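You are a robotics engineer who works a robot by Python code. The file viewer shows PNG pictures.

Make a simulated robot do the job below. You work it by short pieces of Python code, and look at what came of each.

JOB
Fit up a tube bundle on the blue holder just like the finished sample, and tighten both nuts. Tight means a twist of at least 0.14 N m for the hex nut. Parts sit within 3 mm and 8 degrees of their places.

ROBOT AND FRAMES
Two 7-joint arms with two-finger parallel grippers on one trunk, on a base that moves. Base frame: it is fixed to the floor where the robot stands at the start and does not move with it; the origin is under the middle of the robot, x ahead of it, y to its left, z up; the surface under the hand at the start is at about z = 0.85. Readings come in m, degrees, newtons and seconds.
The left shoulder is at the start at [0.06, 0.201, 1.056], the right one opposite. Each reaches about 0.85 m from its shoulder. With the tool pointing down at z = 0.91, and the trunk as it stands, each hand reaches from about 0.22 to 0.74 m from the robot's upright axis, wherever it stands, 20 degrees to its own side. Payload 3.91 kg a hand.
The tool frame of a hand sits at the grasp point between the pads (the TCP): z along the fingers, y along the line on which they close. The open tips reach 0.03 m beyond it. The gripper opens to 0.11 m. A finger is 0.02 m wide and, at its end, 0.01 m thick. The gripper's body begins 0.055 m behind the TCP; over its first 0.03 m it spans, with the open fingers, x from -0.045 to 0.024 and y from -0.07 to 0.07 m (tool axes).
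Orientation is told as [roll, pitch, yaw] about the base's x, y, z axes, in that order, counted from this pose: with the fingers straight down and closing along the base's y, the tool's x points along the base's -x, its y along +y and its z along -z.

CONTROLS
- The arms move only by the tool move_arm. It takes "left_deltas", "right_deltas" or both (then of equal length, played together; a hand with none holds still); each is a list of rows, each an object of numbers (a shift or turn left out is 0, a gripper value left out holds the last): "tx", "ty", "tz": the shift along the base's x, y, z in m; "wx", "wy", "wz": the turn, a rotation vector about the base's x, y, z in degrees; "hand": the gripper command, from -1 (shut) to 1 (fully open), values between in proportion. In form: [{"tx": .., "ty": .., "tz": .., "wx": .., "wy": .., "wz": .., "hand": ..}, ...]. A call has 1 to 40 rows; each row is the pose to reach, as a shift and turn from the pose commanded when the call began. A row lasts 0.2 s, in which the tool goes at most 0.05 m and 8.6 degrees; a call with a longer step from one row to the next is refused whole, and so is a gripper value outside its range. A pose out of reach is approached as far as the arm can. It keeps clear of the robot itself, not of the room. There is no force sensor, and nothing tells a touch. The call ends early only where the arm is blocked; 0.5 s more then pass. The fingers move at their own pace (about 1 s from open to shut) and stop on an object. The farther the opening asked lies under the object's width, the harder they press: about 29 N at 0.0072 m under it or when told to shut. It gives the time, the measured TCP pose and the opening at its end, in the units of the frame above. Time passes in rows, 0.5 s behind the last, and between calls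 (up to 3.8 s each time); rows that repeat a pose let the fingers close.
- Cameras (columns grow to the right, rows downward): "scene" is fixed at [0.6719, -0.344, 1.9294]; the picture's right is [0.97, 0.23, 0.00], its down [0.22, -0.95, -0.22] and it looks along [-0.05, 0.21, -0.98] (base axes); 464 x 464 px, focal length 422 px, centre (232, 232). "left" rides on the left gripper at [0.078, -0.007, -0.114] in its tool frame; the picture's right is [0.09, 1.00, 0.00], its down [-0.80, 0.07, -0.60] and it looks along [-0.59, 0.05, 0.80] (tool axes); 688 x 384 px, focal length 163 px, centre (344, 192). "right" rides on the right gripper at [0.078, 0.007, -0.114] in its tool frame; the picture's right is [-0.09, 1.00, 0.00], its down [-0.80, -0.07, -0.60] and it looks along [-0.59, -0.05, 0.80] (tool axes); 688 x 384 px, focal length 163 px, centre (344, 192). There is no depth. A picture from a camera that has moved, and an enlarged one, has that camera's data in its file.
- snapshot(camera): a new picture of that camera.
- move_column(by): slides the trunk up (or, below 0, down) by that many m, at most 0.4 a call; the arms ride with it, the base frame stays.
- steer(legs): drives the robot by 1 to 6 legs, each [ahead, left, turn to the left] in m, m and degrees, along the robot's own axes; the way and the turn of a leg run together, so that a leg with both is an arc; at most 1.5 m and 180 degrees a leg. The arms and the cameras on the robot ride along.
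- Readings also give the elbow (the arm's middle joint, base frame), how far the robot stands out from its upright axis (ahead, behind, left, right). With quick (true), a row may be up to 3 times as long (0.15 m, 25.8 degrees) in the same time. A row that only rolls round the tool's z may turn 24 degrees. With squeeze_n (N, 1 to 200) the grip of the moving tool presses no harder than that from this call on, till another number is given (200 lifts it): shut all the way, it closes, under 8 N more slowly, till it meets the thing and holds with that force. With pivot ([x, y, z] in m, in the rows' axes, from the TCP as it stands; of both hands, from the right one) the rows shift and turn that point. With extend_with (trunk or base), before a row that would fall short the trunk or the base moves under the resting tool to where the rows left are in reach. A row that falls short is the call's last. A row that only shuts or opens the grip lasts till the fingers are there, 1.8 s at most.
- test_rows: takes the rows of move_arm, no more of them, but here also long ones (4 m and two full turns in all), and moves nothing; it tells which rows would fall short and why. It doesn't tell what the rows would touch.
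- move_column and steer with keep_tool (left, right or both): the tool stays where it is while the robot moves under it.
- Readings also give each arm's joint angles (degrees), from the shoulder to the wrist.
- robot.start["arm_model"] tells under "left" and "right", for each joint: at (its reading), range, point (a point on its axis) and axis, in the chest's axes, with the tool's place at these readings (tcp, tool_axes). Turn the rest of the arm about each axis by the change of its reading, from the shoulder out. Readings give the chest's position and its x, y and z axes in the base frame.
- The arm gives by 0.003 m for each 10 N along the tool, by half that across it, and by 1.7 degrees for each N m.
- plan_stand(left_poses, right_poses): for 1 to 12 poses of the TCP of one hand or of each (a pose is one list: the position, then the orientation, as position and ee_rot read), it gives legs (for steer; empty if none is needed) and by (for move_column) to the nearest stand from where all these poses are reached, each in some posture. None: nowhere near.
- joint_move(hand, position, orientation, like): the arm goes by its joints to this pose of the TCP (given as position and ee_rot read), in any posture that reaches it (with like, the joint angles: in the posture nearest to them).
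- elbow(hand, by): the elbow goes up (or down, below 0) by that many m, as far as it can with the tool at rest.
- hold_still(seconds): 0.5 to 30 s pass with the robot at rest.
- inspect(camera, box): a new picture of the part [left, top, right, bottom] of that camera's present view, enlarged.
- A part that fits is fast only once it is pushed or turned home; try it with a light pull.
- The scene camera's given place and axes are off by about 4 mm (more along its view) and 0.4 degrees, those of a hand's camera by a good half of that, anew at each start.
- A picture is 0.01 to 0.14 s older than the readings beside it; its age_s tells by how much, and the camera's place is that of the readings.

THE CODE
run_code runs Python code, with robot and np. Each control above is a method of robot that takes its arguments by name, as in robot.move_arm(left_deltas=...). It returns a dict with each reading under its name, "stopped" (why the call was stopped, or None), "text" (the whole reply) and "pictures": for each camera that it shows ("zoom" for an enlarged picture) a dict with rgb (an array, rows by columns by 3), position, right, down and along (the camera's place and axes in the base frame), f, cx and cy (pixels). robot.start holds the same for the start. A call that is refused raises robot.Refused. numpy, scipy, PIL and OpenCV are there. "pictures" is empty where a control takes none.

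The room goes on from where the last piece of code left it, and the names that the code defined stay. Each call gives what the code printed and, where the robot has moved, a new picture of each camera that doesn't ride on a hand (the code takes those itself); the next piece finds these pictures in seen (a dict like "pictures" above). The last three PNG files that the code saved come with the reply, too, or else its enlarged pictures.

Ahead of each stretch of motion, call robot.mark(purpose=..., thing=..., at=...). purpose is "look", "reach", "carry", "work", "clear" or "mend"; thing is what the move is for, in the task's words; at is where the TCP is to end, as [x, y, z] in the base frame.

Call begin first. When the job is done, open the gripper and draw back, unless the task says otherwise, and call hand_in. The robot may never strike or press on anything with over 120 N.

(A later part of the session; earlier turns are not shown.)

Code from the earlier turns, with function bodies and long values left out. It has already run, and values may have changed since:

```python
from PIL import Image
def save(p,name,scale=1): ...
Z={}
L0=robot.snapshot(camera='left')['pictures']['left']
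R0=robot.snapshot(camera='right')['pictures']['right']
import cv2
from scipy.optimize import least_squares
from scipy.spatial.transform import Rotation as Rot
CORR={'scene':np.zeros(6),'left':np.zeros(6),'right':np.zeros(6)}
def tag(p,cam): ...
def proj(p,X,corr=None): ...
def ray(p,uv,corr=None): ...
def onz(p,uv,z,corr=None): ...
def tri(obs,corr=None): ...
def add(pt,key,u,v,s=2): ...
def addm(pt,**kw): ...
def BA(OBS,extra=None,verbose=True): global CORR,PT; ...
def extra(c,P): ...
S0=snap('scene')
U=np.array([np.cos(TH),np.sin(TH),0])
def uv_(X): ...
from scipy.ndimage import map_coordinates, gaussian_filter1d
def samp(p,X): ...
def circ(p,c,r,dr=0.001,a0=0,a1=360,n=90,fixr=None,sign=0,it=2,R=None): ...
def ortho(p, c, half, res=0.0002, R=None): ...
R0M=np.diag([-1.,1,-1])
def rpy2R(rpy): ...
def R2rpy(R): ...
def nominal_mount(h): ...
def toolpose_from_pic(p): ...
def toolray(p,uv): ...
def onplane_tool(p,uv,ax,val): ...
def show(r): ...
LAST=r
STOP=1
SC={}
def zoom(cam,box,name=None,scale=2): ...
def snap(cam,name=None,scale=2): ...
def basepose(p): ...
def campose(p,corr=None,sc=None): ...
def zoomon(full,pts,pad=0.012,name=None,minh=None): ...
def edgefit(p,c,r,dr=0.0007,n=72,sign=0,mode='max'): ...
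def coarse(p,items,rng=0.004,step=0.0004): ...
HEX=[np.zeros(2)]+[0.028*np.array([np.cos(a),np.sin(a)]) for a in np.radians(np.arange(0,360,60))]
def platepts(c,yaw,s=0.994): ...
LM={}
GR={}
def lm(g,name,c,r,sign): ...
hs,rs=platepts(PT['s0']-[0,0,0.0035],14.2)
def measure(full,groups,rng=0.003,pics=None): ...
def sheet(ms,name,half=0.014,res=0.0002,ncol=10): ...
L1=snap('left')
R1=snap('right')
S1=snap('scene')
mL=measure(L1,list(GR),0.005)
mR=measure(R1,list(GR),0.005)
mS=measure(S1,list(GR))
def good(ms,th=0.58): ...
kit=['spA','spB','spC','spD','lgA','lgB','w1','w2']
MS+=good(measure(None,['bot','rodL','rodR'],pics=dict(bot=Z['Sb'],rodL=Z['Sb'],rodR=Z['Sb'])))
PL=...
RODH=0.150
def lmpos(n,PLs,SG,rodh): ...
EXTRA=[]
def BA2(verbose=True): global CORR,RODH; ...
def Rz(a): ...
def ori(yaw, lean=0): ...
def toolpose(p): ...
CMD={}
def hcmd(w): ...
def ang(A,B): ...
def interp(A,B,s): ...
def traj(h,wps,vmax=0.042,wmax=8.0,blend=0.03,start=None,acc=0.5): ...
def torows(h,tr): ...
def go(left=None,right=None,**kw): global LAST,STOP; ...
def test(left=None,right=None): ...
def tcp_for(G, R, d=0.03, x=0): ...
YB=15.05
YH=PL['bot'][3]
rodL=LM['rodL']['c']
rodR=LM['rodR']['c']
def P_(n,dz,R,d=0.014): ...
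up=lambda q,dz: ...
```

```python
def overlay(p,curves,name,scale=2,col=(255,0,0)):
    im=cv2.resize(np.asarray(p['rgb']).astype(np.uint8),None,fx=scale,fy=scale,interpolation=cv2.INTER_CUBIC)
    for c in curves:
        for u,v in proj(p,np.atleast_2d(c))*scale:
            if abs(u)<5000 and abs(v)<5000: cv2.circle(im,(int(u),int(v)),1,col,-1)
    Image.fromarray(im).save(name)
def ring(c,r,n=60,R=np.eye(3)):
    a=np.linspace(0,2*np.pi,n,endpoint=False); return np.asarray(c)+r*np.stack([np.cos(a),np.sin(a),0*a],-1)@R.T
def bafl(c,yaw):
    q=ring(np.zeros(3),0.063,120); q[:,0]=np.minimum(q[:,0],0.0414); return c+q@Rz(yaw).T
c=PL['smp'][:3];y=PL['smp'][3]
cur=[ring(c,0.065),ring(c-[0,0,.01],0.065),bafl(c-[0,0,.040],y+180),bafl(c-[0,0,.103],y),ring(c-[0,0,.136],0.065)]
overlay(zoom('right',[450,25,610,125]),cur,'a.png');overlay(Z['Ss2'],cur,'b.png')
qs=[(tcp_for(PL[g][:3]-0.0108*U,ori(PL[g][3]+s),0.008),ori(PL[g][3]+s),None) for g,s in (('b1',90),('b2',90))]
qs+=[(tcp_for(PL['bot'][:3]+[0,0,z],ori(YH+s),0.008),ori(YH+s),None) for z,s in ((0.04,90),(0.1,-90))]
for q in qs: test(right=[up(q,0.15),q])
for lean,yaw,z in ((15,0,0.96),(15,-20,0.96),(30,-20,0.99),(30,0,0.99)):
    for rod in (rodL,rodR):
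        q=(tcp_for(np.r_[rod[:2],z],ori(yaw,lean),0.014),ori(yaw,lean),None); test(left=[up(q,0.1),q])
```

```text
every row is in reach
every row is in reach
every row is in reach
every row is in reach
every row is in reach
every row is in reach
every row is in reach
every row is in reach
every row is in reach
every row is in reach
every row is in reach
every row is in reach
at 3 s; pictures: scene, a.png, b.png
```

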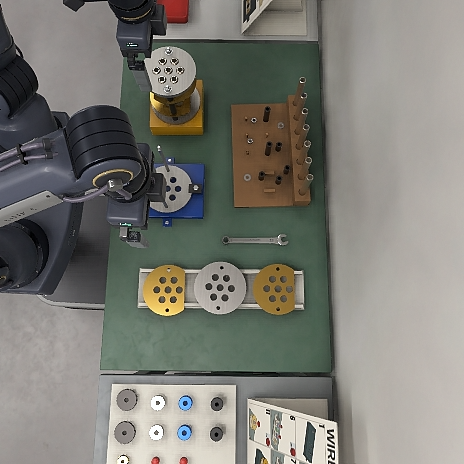

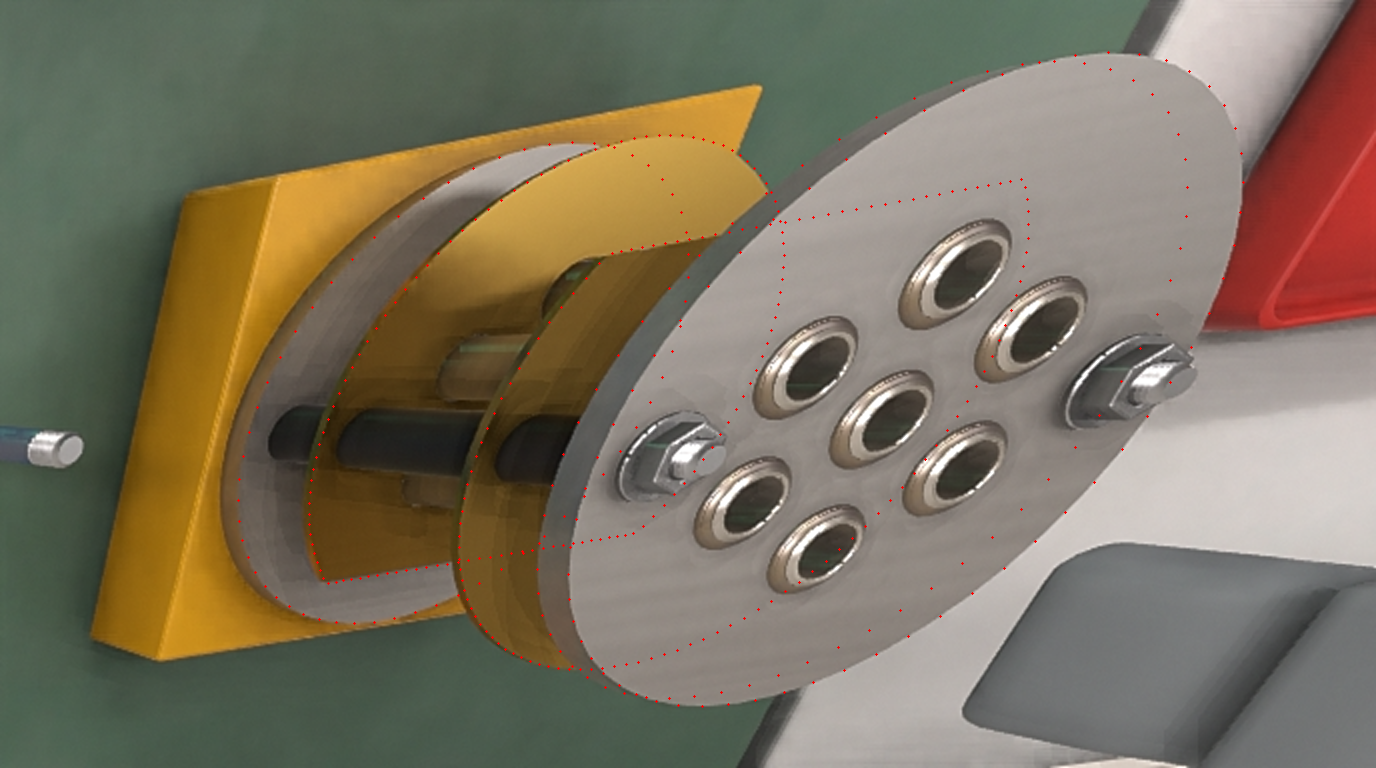

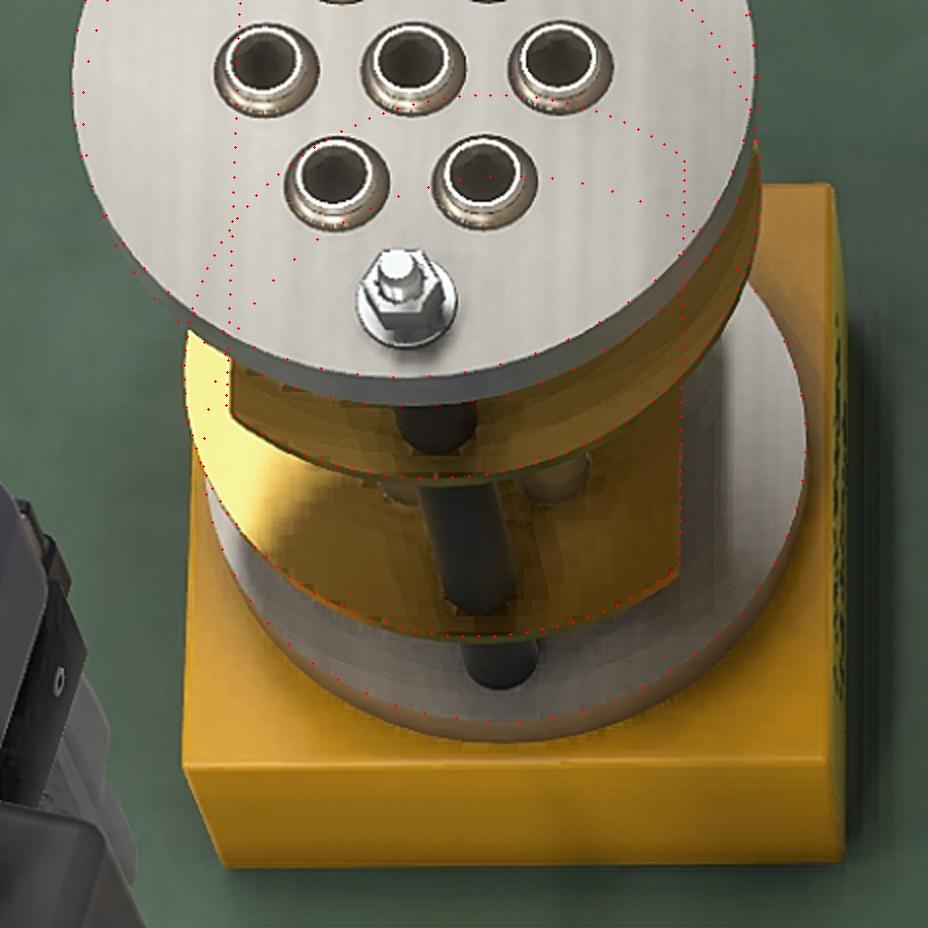

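```python
Rg=ori(YB,15); Tg=tcp_for(LM['spA']['c'],Rg,0.014)
tl=traj('left',[dict(T=Tg+[-0.02,0,0.16],R=Rg,w=0.028,b=0.08),dict(T=Tg+[0,0,0.03])])
Rb=ori(PL['b1'][3]+90); Tb=tcp_for(PL['b1'][:3]-0.0108*(Rz(PL['b1'][3])@[1,0,0]),Rb,0.009)
tr=traj('right',[dict(T=Tb+[0,0,0.17],R=Rb,b=0.08),dict(T=Tb+[0,0,0.04])])
test(left=tl+[tl[-1]]*max(0,len(tr)-len(tl)),right=tr+[tr[-1]]*max(0,len(tl)-len(tr)))
robot.mark(purpose='reach',thing='short spacer',at=Tg.tolist())
go(left=tl,right=tr)
L=snap('left','a.png');R=snap('right','b.png')
```

```text
every row is in reach
t=7.3 rows=16 left: err mm [-1.7  0.3 -0.2] deg [ 0.16  0.15 -0.2 ] w 0.0279 elbow [0.36  0.013 1.307] q [-13.4, 57.8, -4.9, 71.6, -28.7, 43.0, 32.6] chest z 1.116
t=7.3 rows=16 right: err mm [-2.5 -0.1  0.1] deg [ 0.31 -0.03  0.18] w 0.1101 elbow [ 0.238 -0.428  1.405] q [-18.0, 32.7, -21.2, 116.9, -15.9, 32.9, -79.3] chest z 1.116
at 7 s; pictures: scene, a.png, b.png
```

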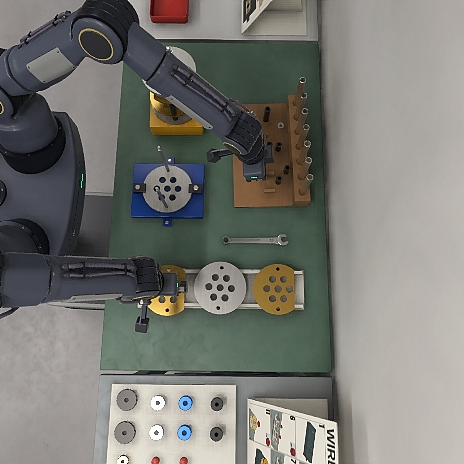

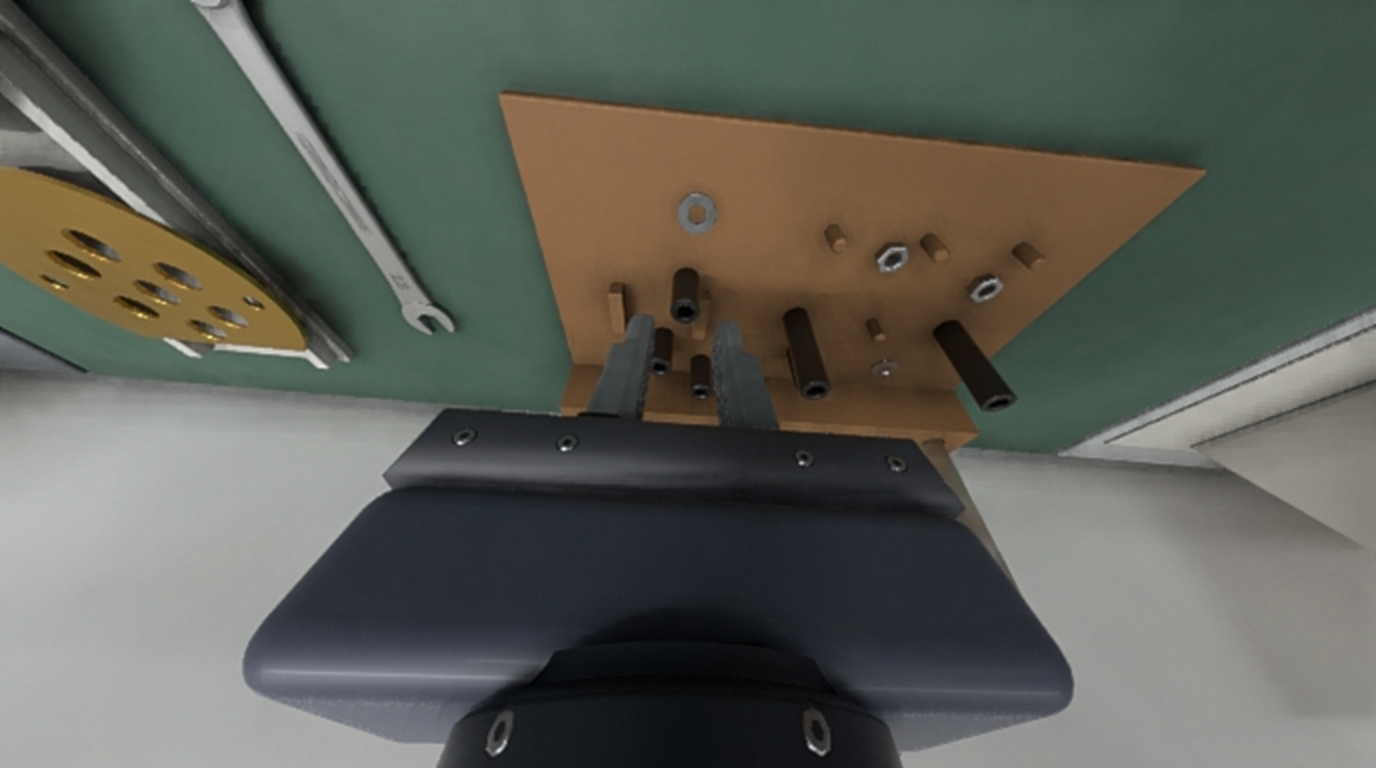

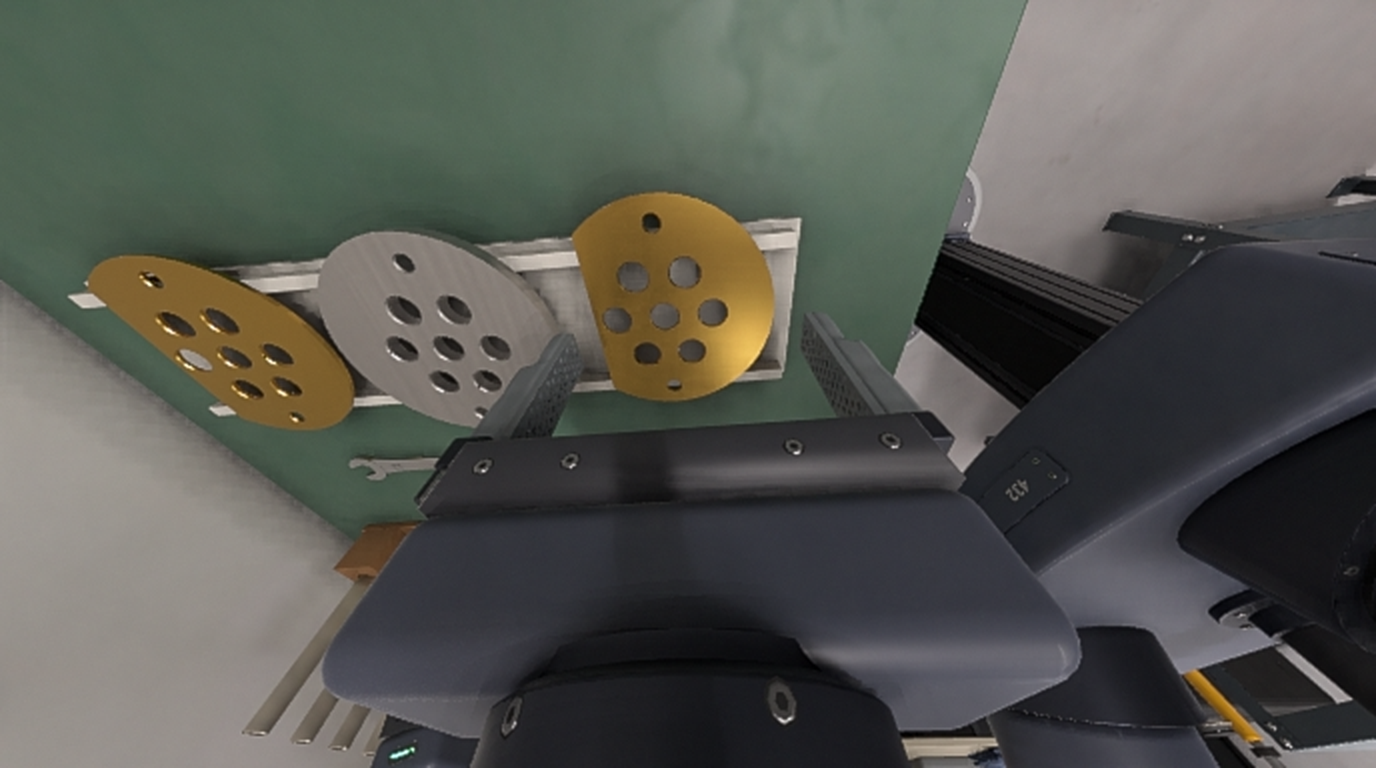

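```python
for k,kk,px in (('n1','Sp1',(236,665)),('n2','Sp1',(295,342))):
    lm(k,k,onz(Z[kk],np.array(px)/2,0.8585+0.0068),0.0043,1)
for k,px in (('pin1',(173,304)),('pin2',(183,566)),('pin3',(495,558)),('pin4',(194,829))):
    lm(k,k,onz(Z['Sp1'],np.array(px)/2,0.8735),0.003,0)
ex=['n1','n2']
mL=measure(L,kit+ex+['b2']);mR=measure(R,['b1','top','b2'])
m2=measure(None,ex,pics={k:Z['Sp1'] for k in ex})+measure(None,ex,pics={k:Z['Lk'] for k in ex})+measure(None,ex,pics={k:Z['Rf1'] for k in ex})
for k in ('pin1','pin2','pin3','pin4'): LM.pop(k);GR.pop(k)
sheet(mL+mR+m2,'a.png')
MS+=good(mL)+good(mR)+good(m2); BA2()
for h,p in (('left',L),('right',R)):
    T,Rr=toolpose(p); print(h,(T-CMD[h][0])*1000,np.degrees(Rot.from_matrix(Rr@CMD[h][1].T).as_rotvec()))
Z['Lf']=zoom('left',[285,128,400,192],'b.png')
Z['Sg2']=zoom('scene',[195,120,285,210],'c.png')
```

```text
rms 0.6008819606778419 rodh 0.1507057398490647
scene [ 3.7416  1.2046 -3.0726] [ 0.1334  0.0576 -0.18  ]
left [1.2544 0.7225 2.9743] [-0.0779 -0.0242 -0.1789]
right [-0.6828 -0.6529 -2.0723] [-0.019  -0.0431  0.1211]
('left', 0) [-0.4043 -0.155  -0.9206] [-0.021  -0.0216 -0.0409]
('left', 1) [0.8301 0.3237 0.9788] [-0.019   0.0582  0.0084]
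('left', 2) [-0.2254 -0.0539  0.153 ] [ 0.033  -0.0387  0.0164]
('right', 0) [ 0.1983 -0.0513 -0.4082] [-0.0014 -0.007  -0.0172]
('right', 1) [-0.594   0.0689  0.0542] [ 0.0113 -0.0004  0.0206]
('right', 2) [ 0.2876 -0.1214  0.2073] [-0.0116  0.0035  0.0075]
bot [ 0.4291 -0.0356  0.8764 12.9062] [ 0.4105 -0.13    0.8764]
b1 [ 0.5005 -0.2904  0.8731 13.1484] [ 0.4236 -0.3943  0.8731]
top [ 0.6259 -0.255   0.8802  9.052 ] [ 0.5536 -0.3876  0.8802]
b2 [ 0.7671 -0.2239  0.8729 12.5698] [ 0.6982 -0.3887  0.8729]
smp [ 0.3933  0.197   1.0472 14.1214] [0.4273 0.1048 1.0472]
spA [0.662  0.0576 0.888 ] [ 0.6583 -0.0908  0.888 ]
spB [0.7088 0.0571 0.888 ] [ 0.7038 -0.1017  0.888 ]
spC [0.7235 0.0906 0.888 ] [ 0.7255 -0.0723  0.888 ]
spD [0.6885 0.1499 0.888 ] [ 0.7046 -0.0067  0.888 ]
lgA [0.6633 0.131  0.918 ] [ 0.6759 -0.0196  0.918 ]
lgB [0.6373 0.2275 0.918 ] [0.6719 0.0803 0.918 ]
w1 [0.6258 0.0501 0.8604] [ 0.6213 -0.0901  0.8604]
w2 [0.6813 0.2198 0.8604] [0.7131 0.063  0.8604]
t1 [0.7077 0.2734 1.0085] [0.7508 0.1094 1.0085]
t2 [0.7187 0.2328 1.0085] [0.7524 0.0674 1.0085]
t3 [0.7297 0.1922 1.0085] [0.7541 0.0253 1.0085]
t4 [0.7406 0.1516 1.0085] [ 0.7558 -0.0166  1.0085]
t5 [0.7516 0.1111 1.0085] [ 0.7575 -0.0586  1.0085]
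t6 [0.7625 0.0706 1.0085] [ 0.7592 -0.1005  1.0085]
t7 [0.7735 0.03   1.0085] [ 0.7608 -0.1425  1.0085]
n1 [0.6099 0.1526 0.8649] [0.6286 0.0134 0.8649]
n2 [0.6063 0.2157 0.865 ] [0.639  0.0756 0.865 ]
left [-2.112   0.8536 -0.1886] [ 0.1227  0.0967 -0.202 ]
right [-2.1819 -0.9853 -0.801 ] [ 0.2326 -0.0231  0.1309]
at 7 s; pictures: a.png, b.png, c.png
```

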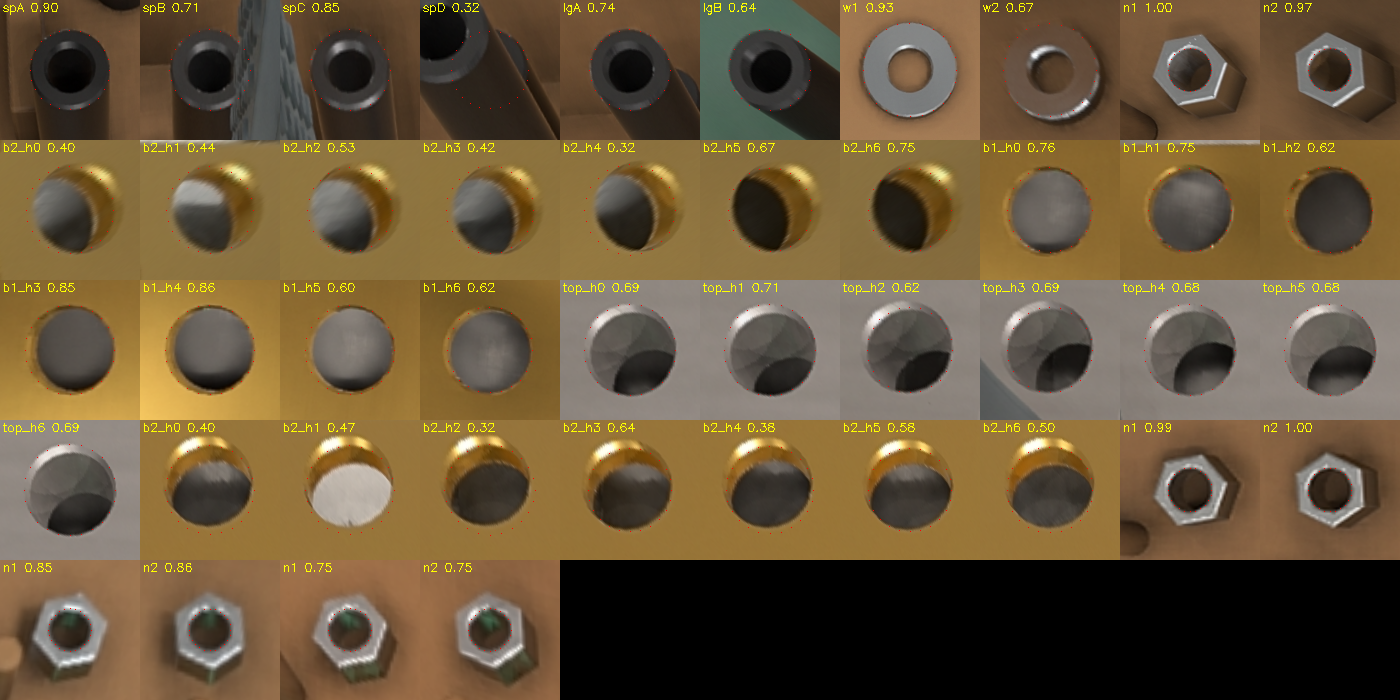

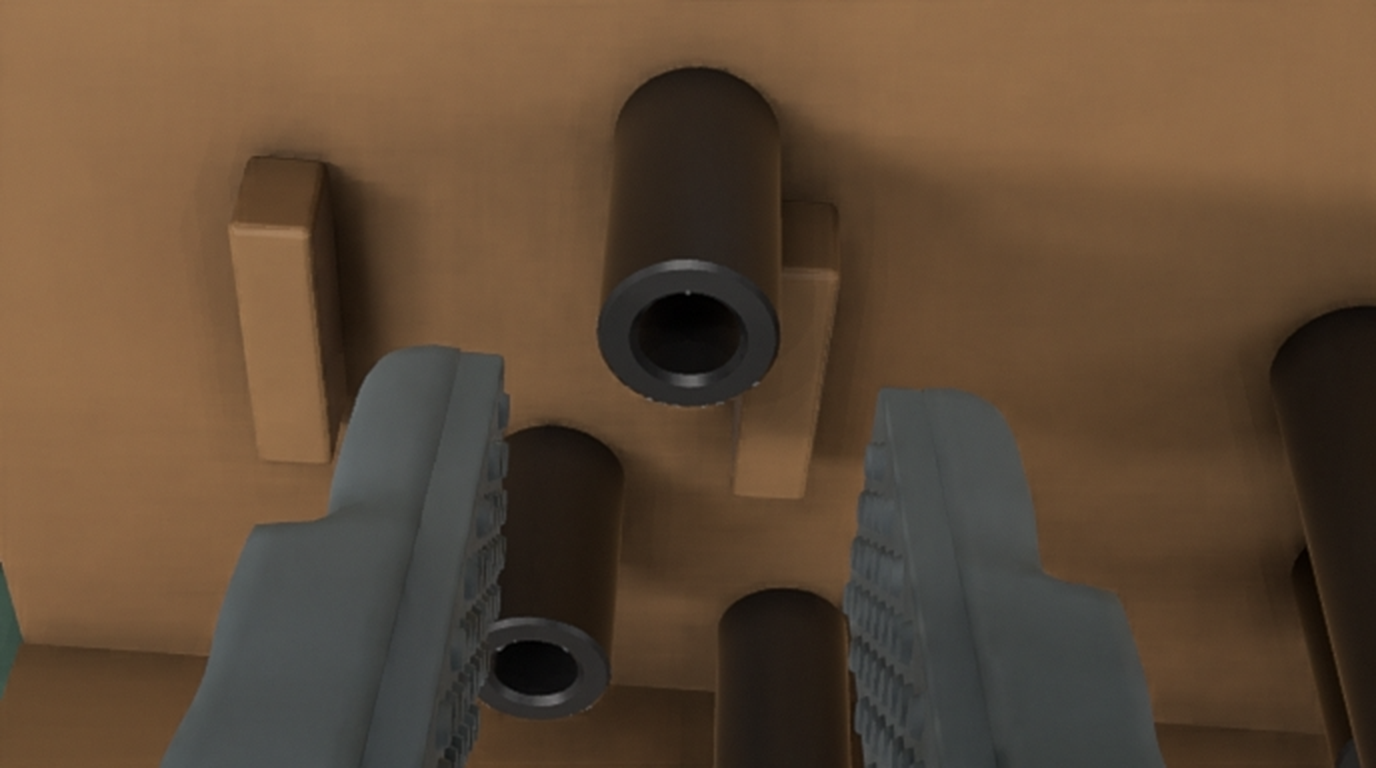

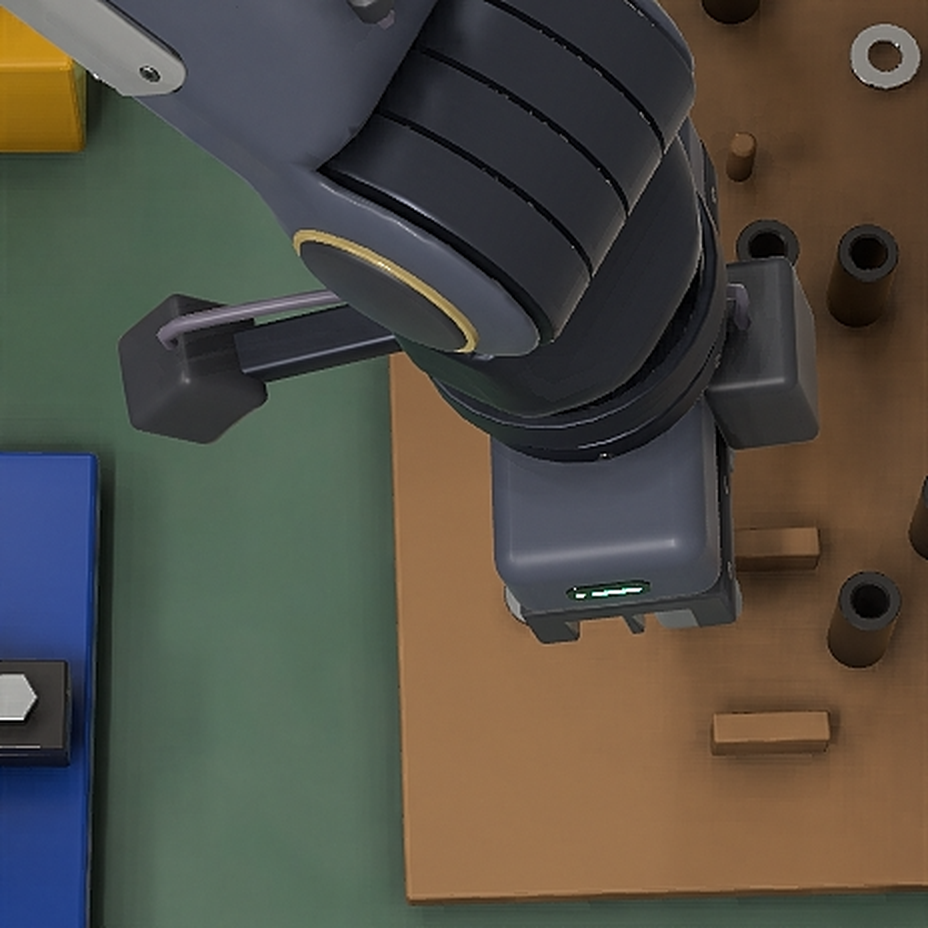

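```python
def toolray(p,uv):
    T,R=toolpose(p); o,d=ray(p,uv); return R.T@(o-T),d@R
def tri_rays(rs):
    A=np.zeros((3,3));b=np.zeros(3)
    for o,d in rs: P=np.eye(3)-np.outer(d,d);A+=P;b+=P@o
    X=np.linalg.solve(A,b); return X,[np.linalg.norm(np.cross(X-o,d))*1000 for o,d in rs]
o1,d1=toolray(Z['Lf'],np.array((503,356))/2); o2,d2=toolray(Z['Lk'],np.array((136,23))/2)
X,e=tri_rays([(o1+[0,0.0279/2,0],d1),(o2+[0,0.1098/2,0],d2)]); print(X*1000,e)
o1,d1=toolray(Z['Lf'],np.array((879,389))/2); print(onplane_tool(Z['Lf'],np.array((879,389))/2,2,X[2])*1000-[0,27.9/2,0])
o2,d2=toolray(Z['Lk'],np.array((165,236))/2); print('far corner',(o2+d2*(-0.0549+X[1]-o2[1])/d2[1])*1000)
for key,y,pts in (('Rf1',0.056,[(343,101),(315,300)]),('Rf2',-0.056,[(966,99),(1027,288)])):
    for px in pts: print(key,px,onplane_tool(Z[key],np.array(px)/2,1,y)*1000)
print('bar top',tri([(Z['Lf'],np.array((230,226))/2),(Z['Sp2'],np.array((416,742))/2)]))
```

```text
[ 9.4112 -1.6821 29.6099] [np.float64(0.019818624828440937), np.float64(0.019818624828464925)]
[ 9.3078  0.0652 29.6099]
far corner [ -9.7801 -56.5821  29.2675]
Rf1 (343, 101) [ 9.4023 56.     29.8469]
Rf1 (315, 300) [-9.9994 56.     30.2888]
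Rf2 (966, 99) [ 10.1473 -56.      27.6425]
Rf2 (1027, 288) [ -8.925  -56.      27.2446]
bar top (array([0.6784, 0.0173, 0.8705]), [np.float64(0.3), np.float64(0.3)])
at 7 s; pictures: none, as the robot has not moved
```

```python
FING=[('Lf',(503,356),(1,-1),0.0279),('Lf',(879,389),(1,1),0.0279),('Lk',(136,23),(1,-1),0.1098),('Lk',(165,236),(-1,-1),0.1098),
      ('Rf1',(343,101),(1,1),0.1101),('Rf1',(315,300),(-1,1),0.1101),('Rf2',(966,99),(1,-1),0.1101),('Rf2',(1027,288),(-1,-1),0.1101)]
def fres(C,S=None,off=None):
    r=[]
    for key,px,(sx,sy),w in FING:
        p=Z[key];h=p['cam'];c=C[1 if h=='left' else 2]; t,Mm=nominal_mount(h)
        X=np.array([sx*0.0096,sy*(w/2+0.00087),0.03])+(0 if off is None else off[h])
        q=Rot.from_rotvec(c[3:]).apply(Mm.T@(X-t)-c[:3],inverse=True); xy=(np.array(px)/2-[p['cx'],p['cy']])/p['f']
        r+=list((q[:2]-xy*q[2])/0.0003)
    return np.array(r)
EXTRA[:]=[fres]; BA2(False)
for c in CORR: print(c,CORR[c][:3]*1000,np.degrees(CORR[c][3:]))
Cc=np.array([CORR[c] for c in ('scene','left','right')])
s=least_squares(lambda x:fres(Cc,off=dict(left=x[:3],right=x[3:])),np.zeros(6),x_scale=1e-3); FO=dict(left=s.x[:3],right=s.x[3:]); print(s.x*1000,s.fun*0.3)
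def toolpose(p):
    o,M=basepose(p); s=SC.get((p['cam'],p['stop']),np.zeros(6))
    o=o+M@s[:3]; M=M@Rot.from_rotvec(s[3:]).as_matrix(); t,Mm=nominal_mount(p['cam'])
    R=M@Mm.T; return o-R@t+R@FO[p['cam']],R
def locate(full,groups,th=0.58,rng=0.003,upd=True,name=None,keep=True):
    h=full['cam'];key=(h,full['stop']); SC[key]=np.zeros(6)
    ms0=measure(full,groups,rng); ms=good(ms0,th)
    ss=np.r_[[.0008]*3,[np.radians(.05)]*3]
    def res(x):
        SC[key]=x; r=[]
        for m in ms:
            o,d=ray(m['p'],m['uv']); e=np.cross(LM[m['n']]['c']-o,d)/(0.00007 if m['n'].endswith('rim') else 0.0001 if m['n'].startswith('rod') else 0.0002)
            r+=list(e*np.sqrt(np.log1p(e@e/8)/(e@e/8+1e-12)))
        return np.r_[r,x/ss]
    s=least_squares(res,np.zeros(6),x_scale=1e-3); SC[key]=s.x
    T,R=toolpose(full)
    print(h,'used',len(ms),'of',len(ms0),'rms',round(float(np.sqrt(np.mean(s.fun[:-6]**2))),2) if ms else None,'noise',np.round(s.x[:3]*1000,1),'tool-cmd mm',np.round((T-CMD[h][0])*1000,2),'deg',np.round(np.degrees(Rot.from_matrix(R@CMD[h][1].T).as_rotvec()),2))
    if name: sheet(ms0,name)
    if upd: CMD[h]=[T,R]
    return ms
for h,p in (('left',L),('right',R)):
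    T,Rr=toolpose(p); print(h,(T-CMD[h][0])*1000); CMD[h]=[T,Rr]
def shut(tr,w=0.0): return tr+[(tr[-1][0],tr[-1][1],w)]
Tg=tcp_for(LM['spA']['c'],Rg,0.014)
robot.mark(purpose='reach',thing='short spacer',at=Tg.tolist())
go(left=shut(traj('left',[dict(T=Tg,R=Rg,v=0.015)])),squeeze_n=20)
L=snap('left','a.png')
ms=locate(L,['spB','spC','lgA','lgB','w1','w2','n1','n2'],name='b.png')
Z['g1']=zoomon(L,[LM['spA']['c'],LM['spA']['c']-[0,0,.03]],0.015,'c.png')
```

```text
scene [ 3.6072  1.0913 -1.8595] [ 0.1353  0.0685 -0.1314]
left [2.0142 0.2308 3.8865] [-0.0753 -0.0502 -0.1407]
right [-0.1663 -1.3159 -0.8167] [-0.0186 -0.0684  0.1722]
[-0.2191 -0.096   0.4447  0.0958 -0.0021 -0.1913] [-0.0191  0.0717  0.0272 -0.0628 -0.0635  0.0572  0.0554 -0.0662 -0.0563  0.091   0.0856  0.2964 -0.0797 -0.0973  0.0504 -0.2901]
left [-1.8011  0.4842 -0.7996]
right [-1.8725 -0.7006 -0.4388]
t=9.4 rows=4 left: err mm [ 0.7 -1.2  0.8] deg [-0.37 -0.1   0.25] w 0.0151 elbow [0.372 0.008 1.292] q [-12.6, 61.1, -5.6, 71.1, -28.9, 39.6, 33.6] chest z 1.116
left used 4 of 8 rms 0.25 noise [ 1.2 -1.3  0.5] tool-cmd mm [-0.19 -0.8   0.8 ] deg [-0.23 -0.11  0.28]
at 9 s; pictures: scene, a.png, b.png, c.png
```

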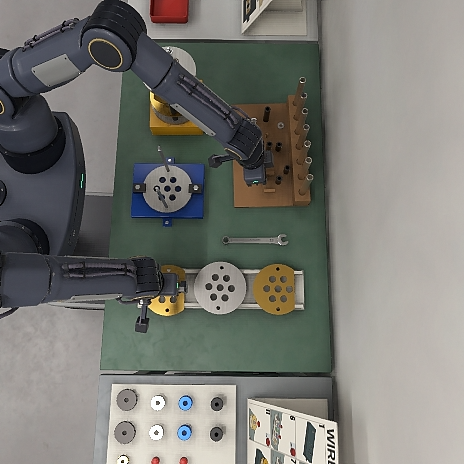

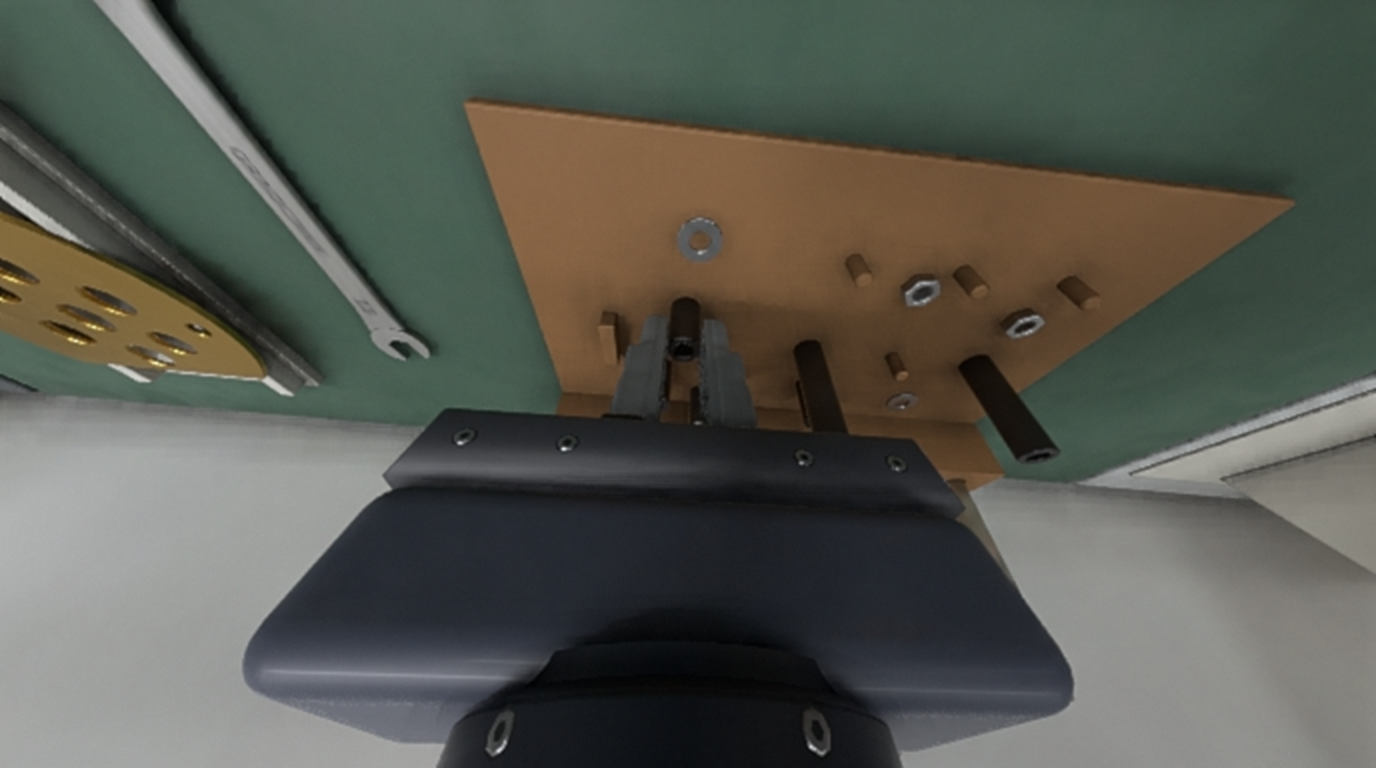

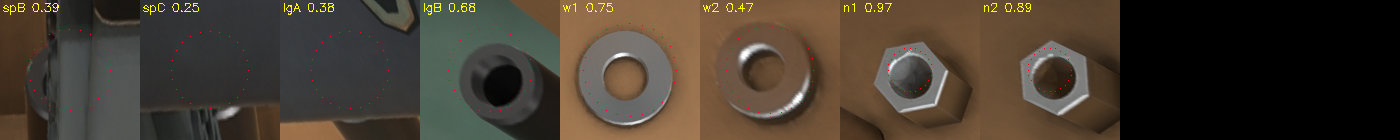

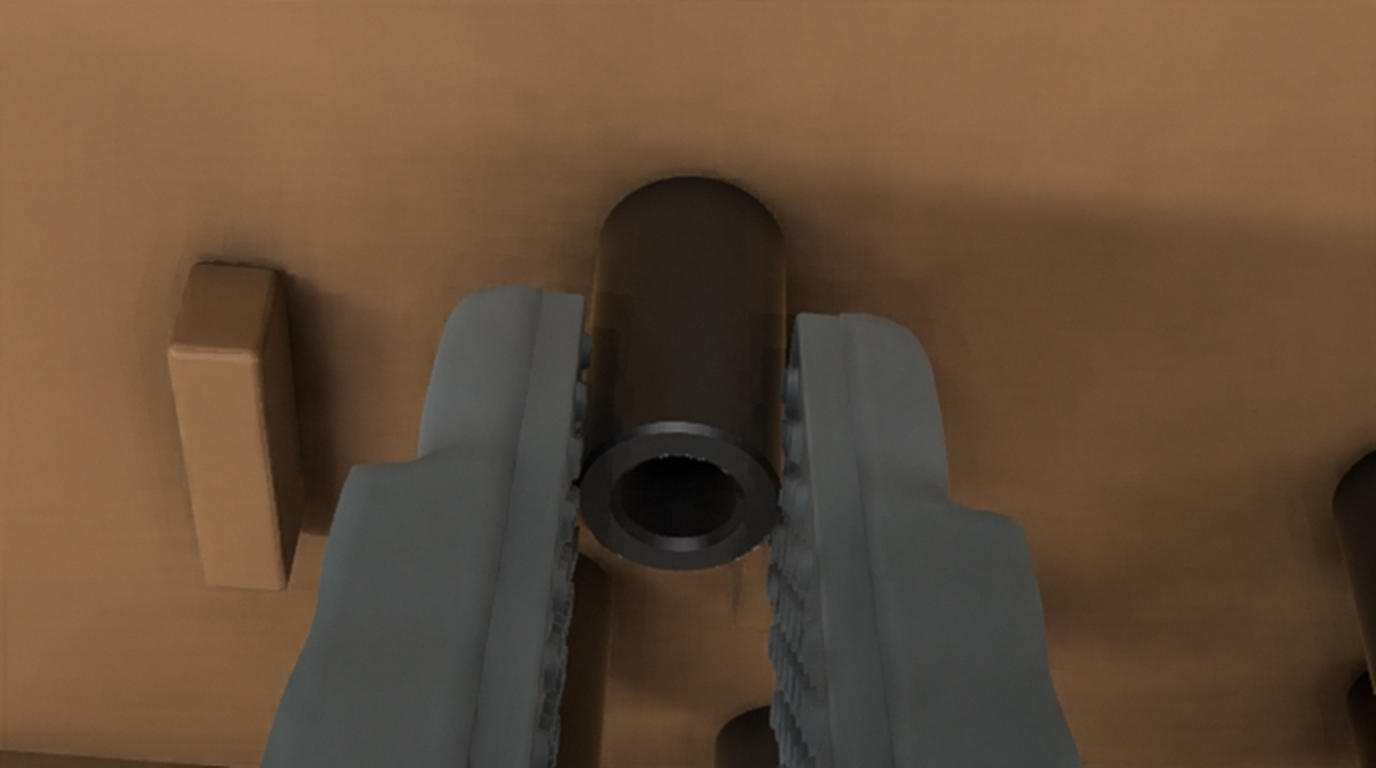

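```python
def fitmodel(pics,fn,x0,sig,search=(8,5,3),name=None,ming=1.0):
    """fn(x,p)-> list of (polyline Nx3, sign); robust edge fit"""
    x0=np.array(x0,float);x=x0.copy();sig=np.array(sig,float)
    for k in search:
        data=[]
        for p in pics:
            H,Wd=p['rgb'].shape[:2]; im=np.asarray(p['rgb'],float)
            cs=fn(x,p); uv=[proj(p,c) for c in cs]
            tg=np.vstack([np.gradient(u,axis=0) for u in uv]); uv=np.vstack(uv); nr=np.stack([-tg[:,1],tg[:,0]],-1); nr/=np.linalg.norm(nr,axis=1,keepdims=True)+1e-12
            t=np.arange(-k-1,k+1.01,0.25); q=uv[:,None]+nr[:,None]*t[None,:,None]-0.5
            I=np.stack([map_coordinates(im[...,c],[q[...,1],q[...,0]],order=1,mode='nearest') for c in range(3)],-1)
            G=np.linalg.norm(gaussian_filter1d(I,3,axis=1,order=1,mode='nearest'),axis=-1)*4
            j=G.argmax(1); w=G[np.arange(len(j)),j]
            ok=(j>2)&(j<len(t)-3)&(w>ming)&(uv[:,0]>4)&(uv[:,0]<Wd-4)&(uv[:,1]>4)&(uv[:,1]<H-4)
            data.append((p,ok,uv+nr*t[j][:,None],nr))
        def res(y):
            r=[((proj(p,np.vstack(fn(y,p)))-e)*nr).sum(1)[ok]/1.0 for p,ok,e,nr in data]; r=np.concatenate(r)
            return np.r_[np.sign(r)*np.sqrt(np.log1p(r**2/0.7)),(y-x0)/sig]
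        s=least_squares(res,x,x_scale=sig); x=s.x
    r=s.fun[:-len(x)]; sd=np.sqrt(np.diag(np.linalg.inv(s.jac.T@s.jac)))
    if name:
        for i,p in enumerate(pics): overlay(p,fn(x,p),name if i==0 else f'{i}'+name)
    return x,sd,(int((abs(r)<0.9).sum()),sum(len(d[1]) for d in data))
def axisR(x): return Rot.from_rotvec([x[3],x[4],0]).as_matrix()
def cylcurves(top,Rm,p,Lc,r,ch=0.0006,rin=None,side=(0.05,0.95),bot=True,toparc=True,ns=25):
    o,_=campose(p); a=Rm[:,2]; d=o-top; d=d-a*(d@a); D=np.linalg.norm(d); e1=d/D; e2=np.cross(a,e1); ph=np.arccos(r/D)
    def arc(z,rr,a0,a1,n=30): t=np.linspace(a0,a1,n); return top+a*z+rr*(np.cos(t)[:,None]*e1+np.sin(t)[:,None]*e2)
    cs=[]
    for sg in (1,-1): cs.append(top-a*np.linspace(side[0],side[1],ns)[:,None]*Lc+r*(np.cos(ph)*e1+sg*np.sin(ph)*e2))
    if bot: cs.append(arc(-Lc+ch,r,-1.3,1.3))
    if toparc: cs+=[arc(-ch,r,-1.2,1.2,20),arc(0,r-ch,np.pi-0.7,np.pi+0.7,15)]
    if rin: cs.append(arc(0,rin,0,2*np.pi,40))
    return cs
def heldcyl(pics,top0,Lc,zs=0.0001,name='c.png',tilt0=(0,0),ts=0.02,search=(10,6,3),xs=0.002,**kw):
    fn=lambda x,p:cylcurves(x[:3],axisR(x),p,Lc,0.008,**kw)
    x,sd,n=fitmodel(pics,fn,np.r_[top0,tilt0],[xs,xs,zs,ts,ts],name=name,search=search)
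    print('cyl shift mm',np.round((x[:3]-top0)*1000,2),'tilt deg',np.round(np.degrees(x[3:]),2),'sd',np.round(sd[:3]*1000,2),np.round(np.degrees(sd[3:]),2),n)
    return x[:3],axisR(x)
top,Rm=heldcyl([Z['g1']],LM['spA']['c'],0.03,rin=0.005)
T,Rr=toolpose(L); HELD=(Rr.T@(top-T),Rr.T@Rm); print(HELD[0]*1000)
def place_pose(HELD,top,yaw,lean):
    R=ori(yaw,lean); a=R@HELD[1][:,2]; v=np.cross(a,[0,0,1.]); R=Rot.from_rotvec(v).as_matrix()@R
    return np.array(top)-R@HELD[0],R
rodL=LM['rodL']['c'];rodR=LM['rodR']['c'];YH=PL['bot'][3]
Tp,Rp=place_pose(HELD,rodR+[0,0,0.03+0.005],5,15)
T0=CMD['left'][0]
robot.mark(purpose='carry',thing='short spacer onto the tie rod',at=Tp.tolist())
go(left=traj('left',[dict(T=T0+[0,0,0.06],b=0.03),dict(T=np.r_[Tp[:2]*0.6+T0[:2]*0.4,Tp[2]+0.02],b=0.05),dict(T=Tp+[0,0,0.015],R=Rp,b=0.012),dict(T=Tp,v=0.012)]))
L=snap('left','a.png')
ms=locate(L,['bot','rodL','rodR','smp','b1','top'],name='b.png')
```

```text
cyl shift mm [ 0.64 -0.55  0.11] tilt deg [0.13 0.4 ] sd [0.09 0.04 0.09] [0.11 0.12] (94, 155)
[-0.6402  0.0744 16.8921]
t=12.0 rows=11 left: err mm [ 0.7 -0.1 -0. ] deg [ 0.18  0.11 -0.08] w 0.015 elbow [0.188 0.043 1.434] q [-40.0, 24.0, -0.5, 111.2, -31.9, 48.8, 53.3] chest z 1.1152
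left used 25 of 34 rms 0.94 noise [-0.8 -2.6  0. ] tool-cmd mm [ 0.12 -0.32  0.41] deg [ 0.31  0.07 -0.11]
at 12 s; pictures: scene, c.png, a.png, b.png
```

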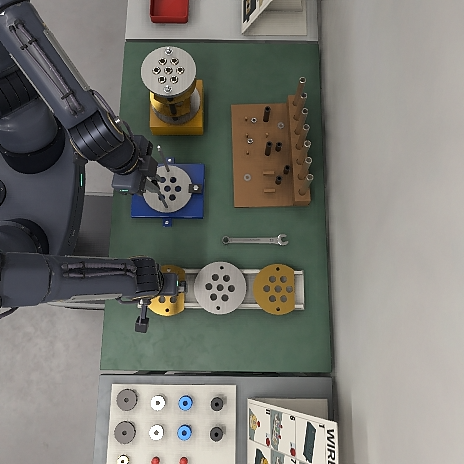

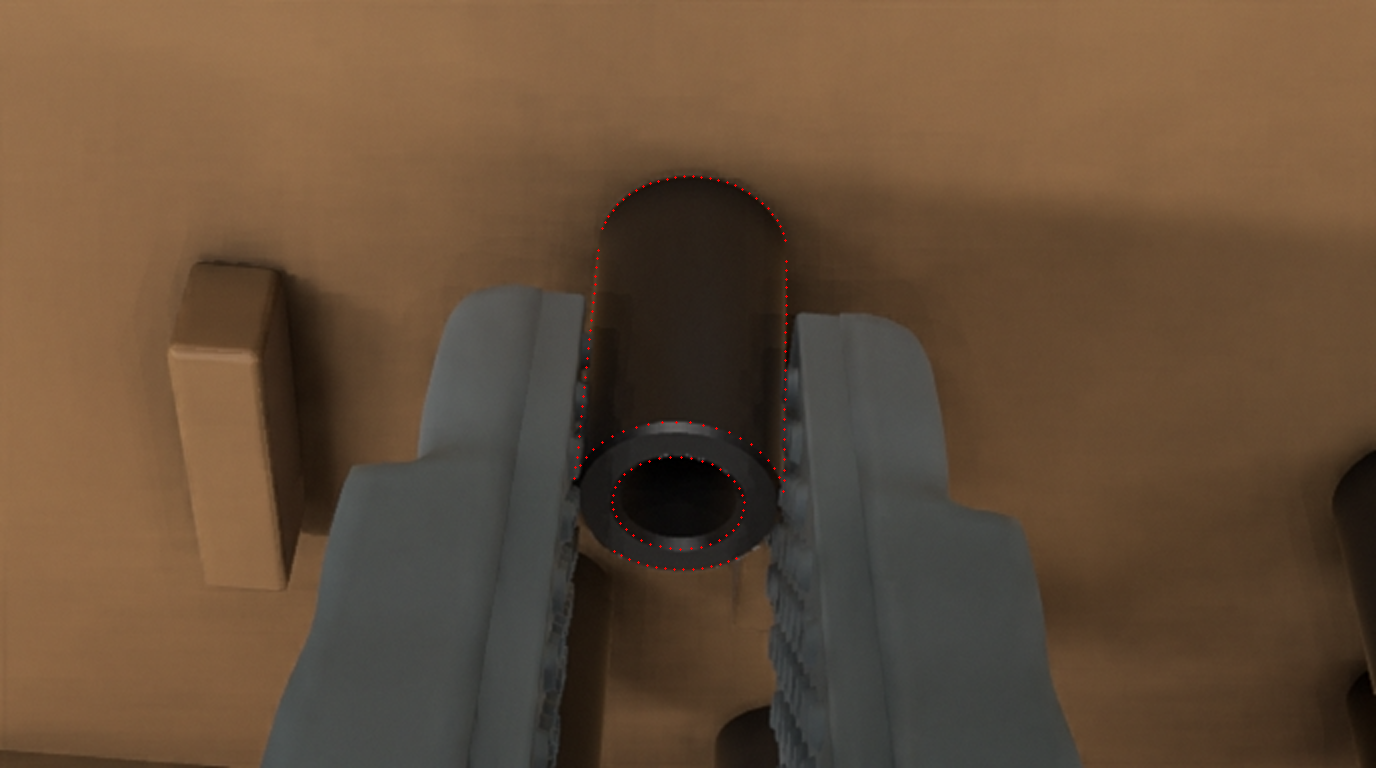

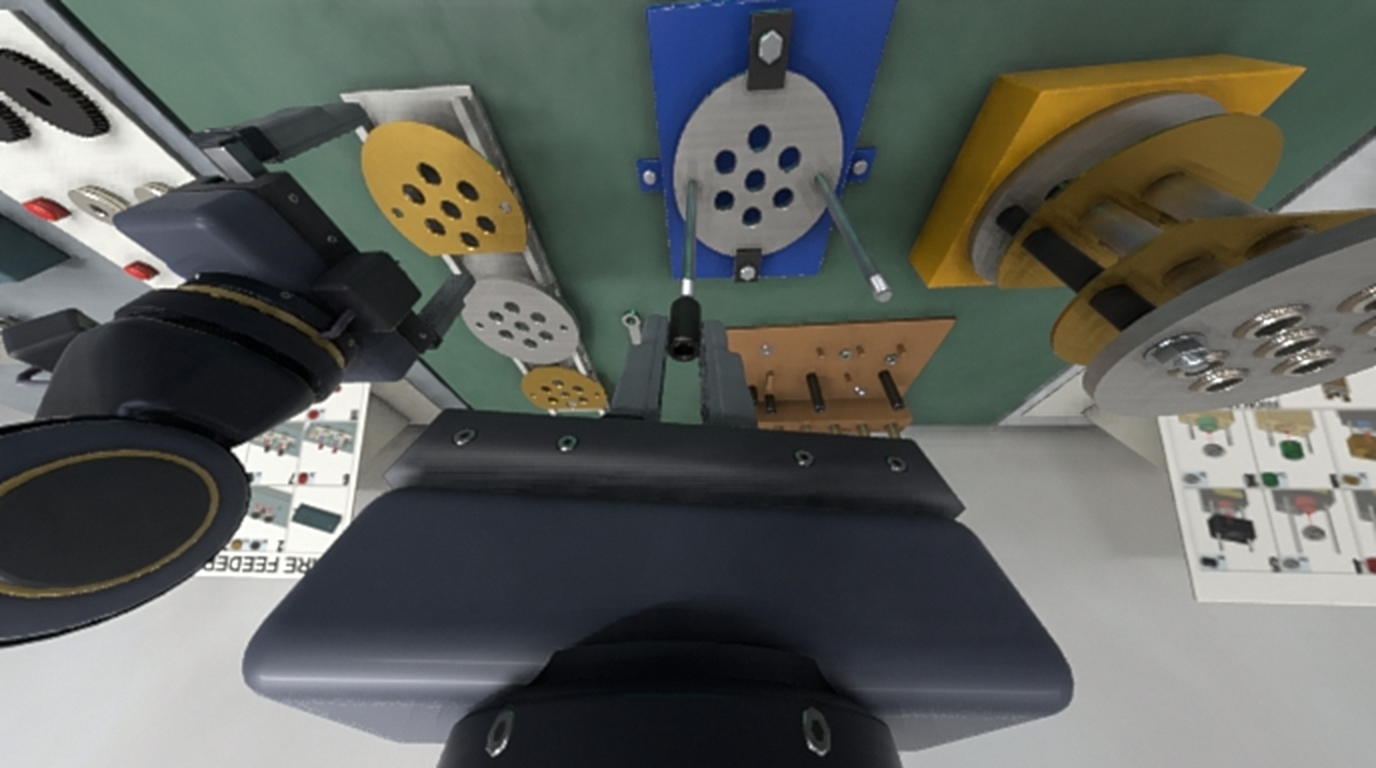

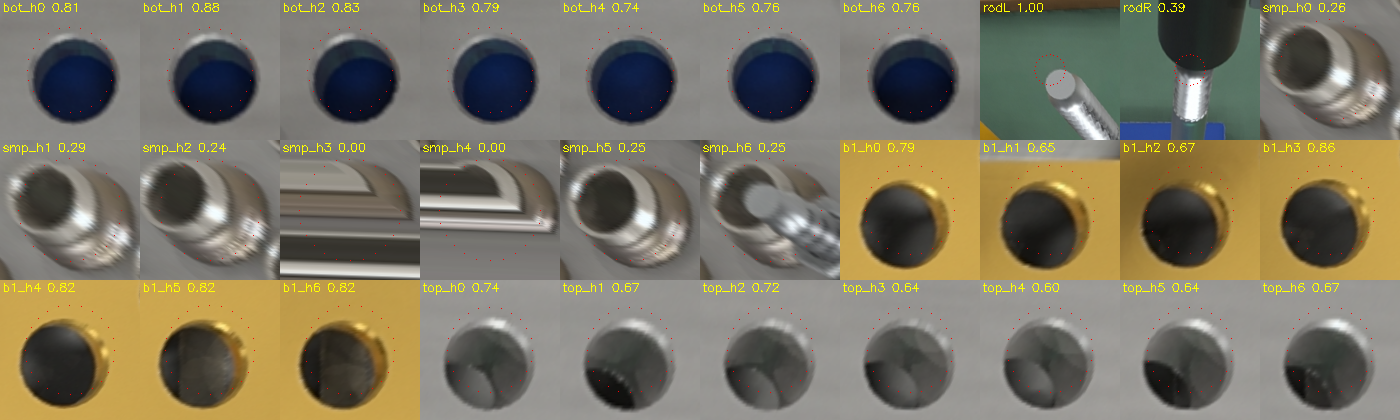

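```python
def locate(full,groups,th=0.58,rng=0.004,upd=True,name=None):
    h=full['cam'];key=(h,full['stop']); SC[key]=np.zeros(6)
    ss=np.r_[[.001]*3,[np.radians(.05)]*3]; pics=None
    for it in range(2):
        ms0=measure(full,groups,rng if it==0 else 0.0008,pics); ms=good(ms0,th)
        pics={LM[m['n']]['g']:m['p'] for m in ms0}; groups=list(pics)
        def res(x):
            SC[key]=x; r=[]
            for m in ms:
                o,d=ray(m['p'],m['uv']); e=np.cross(LM[m['n']]['c']-o,d)/(0.00007 if m['n'].endswith('rim') else 0.0001 if m['n'].startswith('rod') else 0.0002)
                r+=list(e*np.sqrt(np.log1p(e@e/6)/(e@e/6+1e-12)))
            return np.r_[r,x/ss]
        s=least_squares(res,SC[key].copy(),x_scale=1e-3); SC[key]=s.x
    T,R=toolpose(full)
    print(h,'used',len(ms),'of',len(ms0),'rms',round(float(np.sqrt(np.mean(s.fun[:-6]**2))),2) if ms else None,'noise',np.round(s.x[:3]*1000,1),np.round(np.degrees(s.x[3:]),2),'tool-cmd mm',np.round((T-CMD[h][0])*1000,2),'deg',np.round(np.degrees(Rot.from_matrix(R@CMD[h][1].T).as_rotvec()),2))
    if name: sheet([dict(m,c=LM[m['n']]['c']) for m in ms0],name)
    if upd: CMD[h]=[T,R]
    return ms
ms=locate(L,['bot','rodL','smp','b1','top','w1','n1','n2'])
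T,Rr=CMD['left']; top=T+Rr@HELD[0]; Rm=Rr@HELD[1]
print('pred bottom - rod',(top-Rm[:,2]*0.03-rodR)*1000)
S=snap('scene')
pl=zoomon(L,[top,top-[0,0,.045]],0.012); ps=zoomon(S,[top,top-[0,0,.045]],0.02)
def rodcurves(rod): return [ring(rod,0.003,24),ring(rod-[0,0,.001],0.004,24),ring(rod-[0,0,.015],0.004,24)]
overlay(pl,cylcurves(top,Rm,pl,0.03,0.008,rin=0.005)+rodcurves(rodR),'a.png')
overlay(ps,cylcurves(top,Rm,ps,0.03,0.008,rin=0.005)+rodcurves(rodR),'b.png')
```

```text
left used 28 of 36 rms 0.88 noise [-0.8 -2.4  0.4] [ 0.07 -0.05  0.08] tool-cmd mm [ 0.24  0.08 -0.25] deg [-0.05  0.07  0.01]
pred bottom - rod [ 0.2417 -0.039   5.1545]
at 12 s; pictures: a.png, b.png
```

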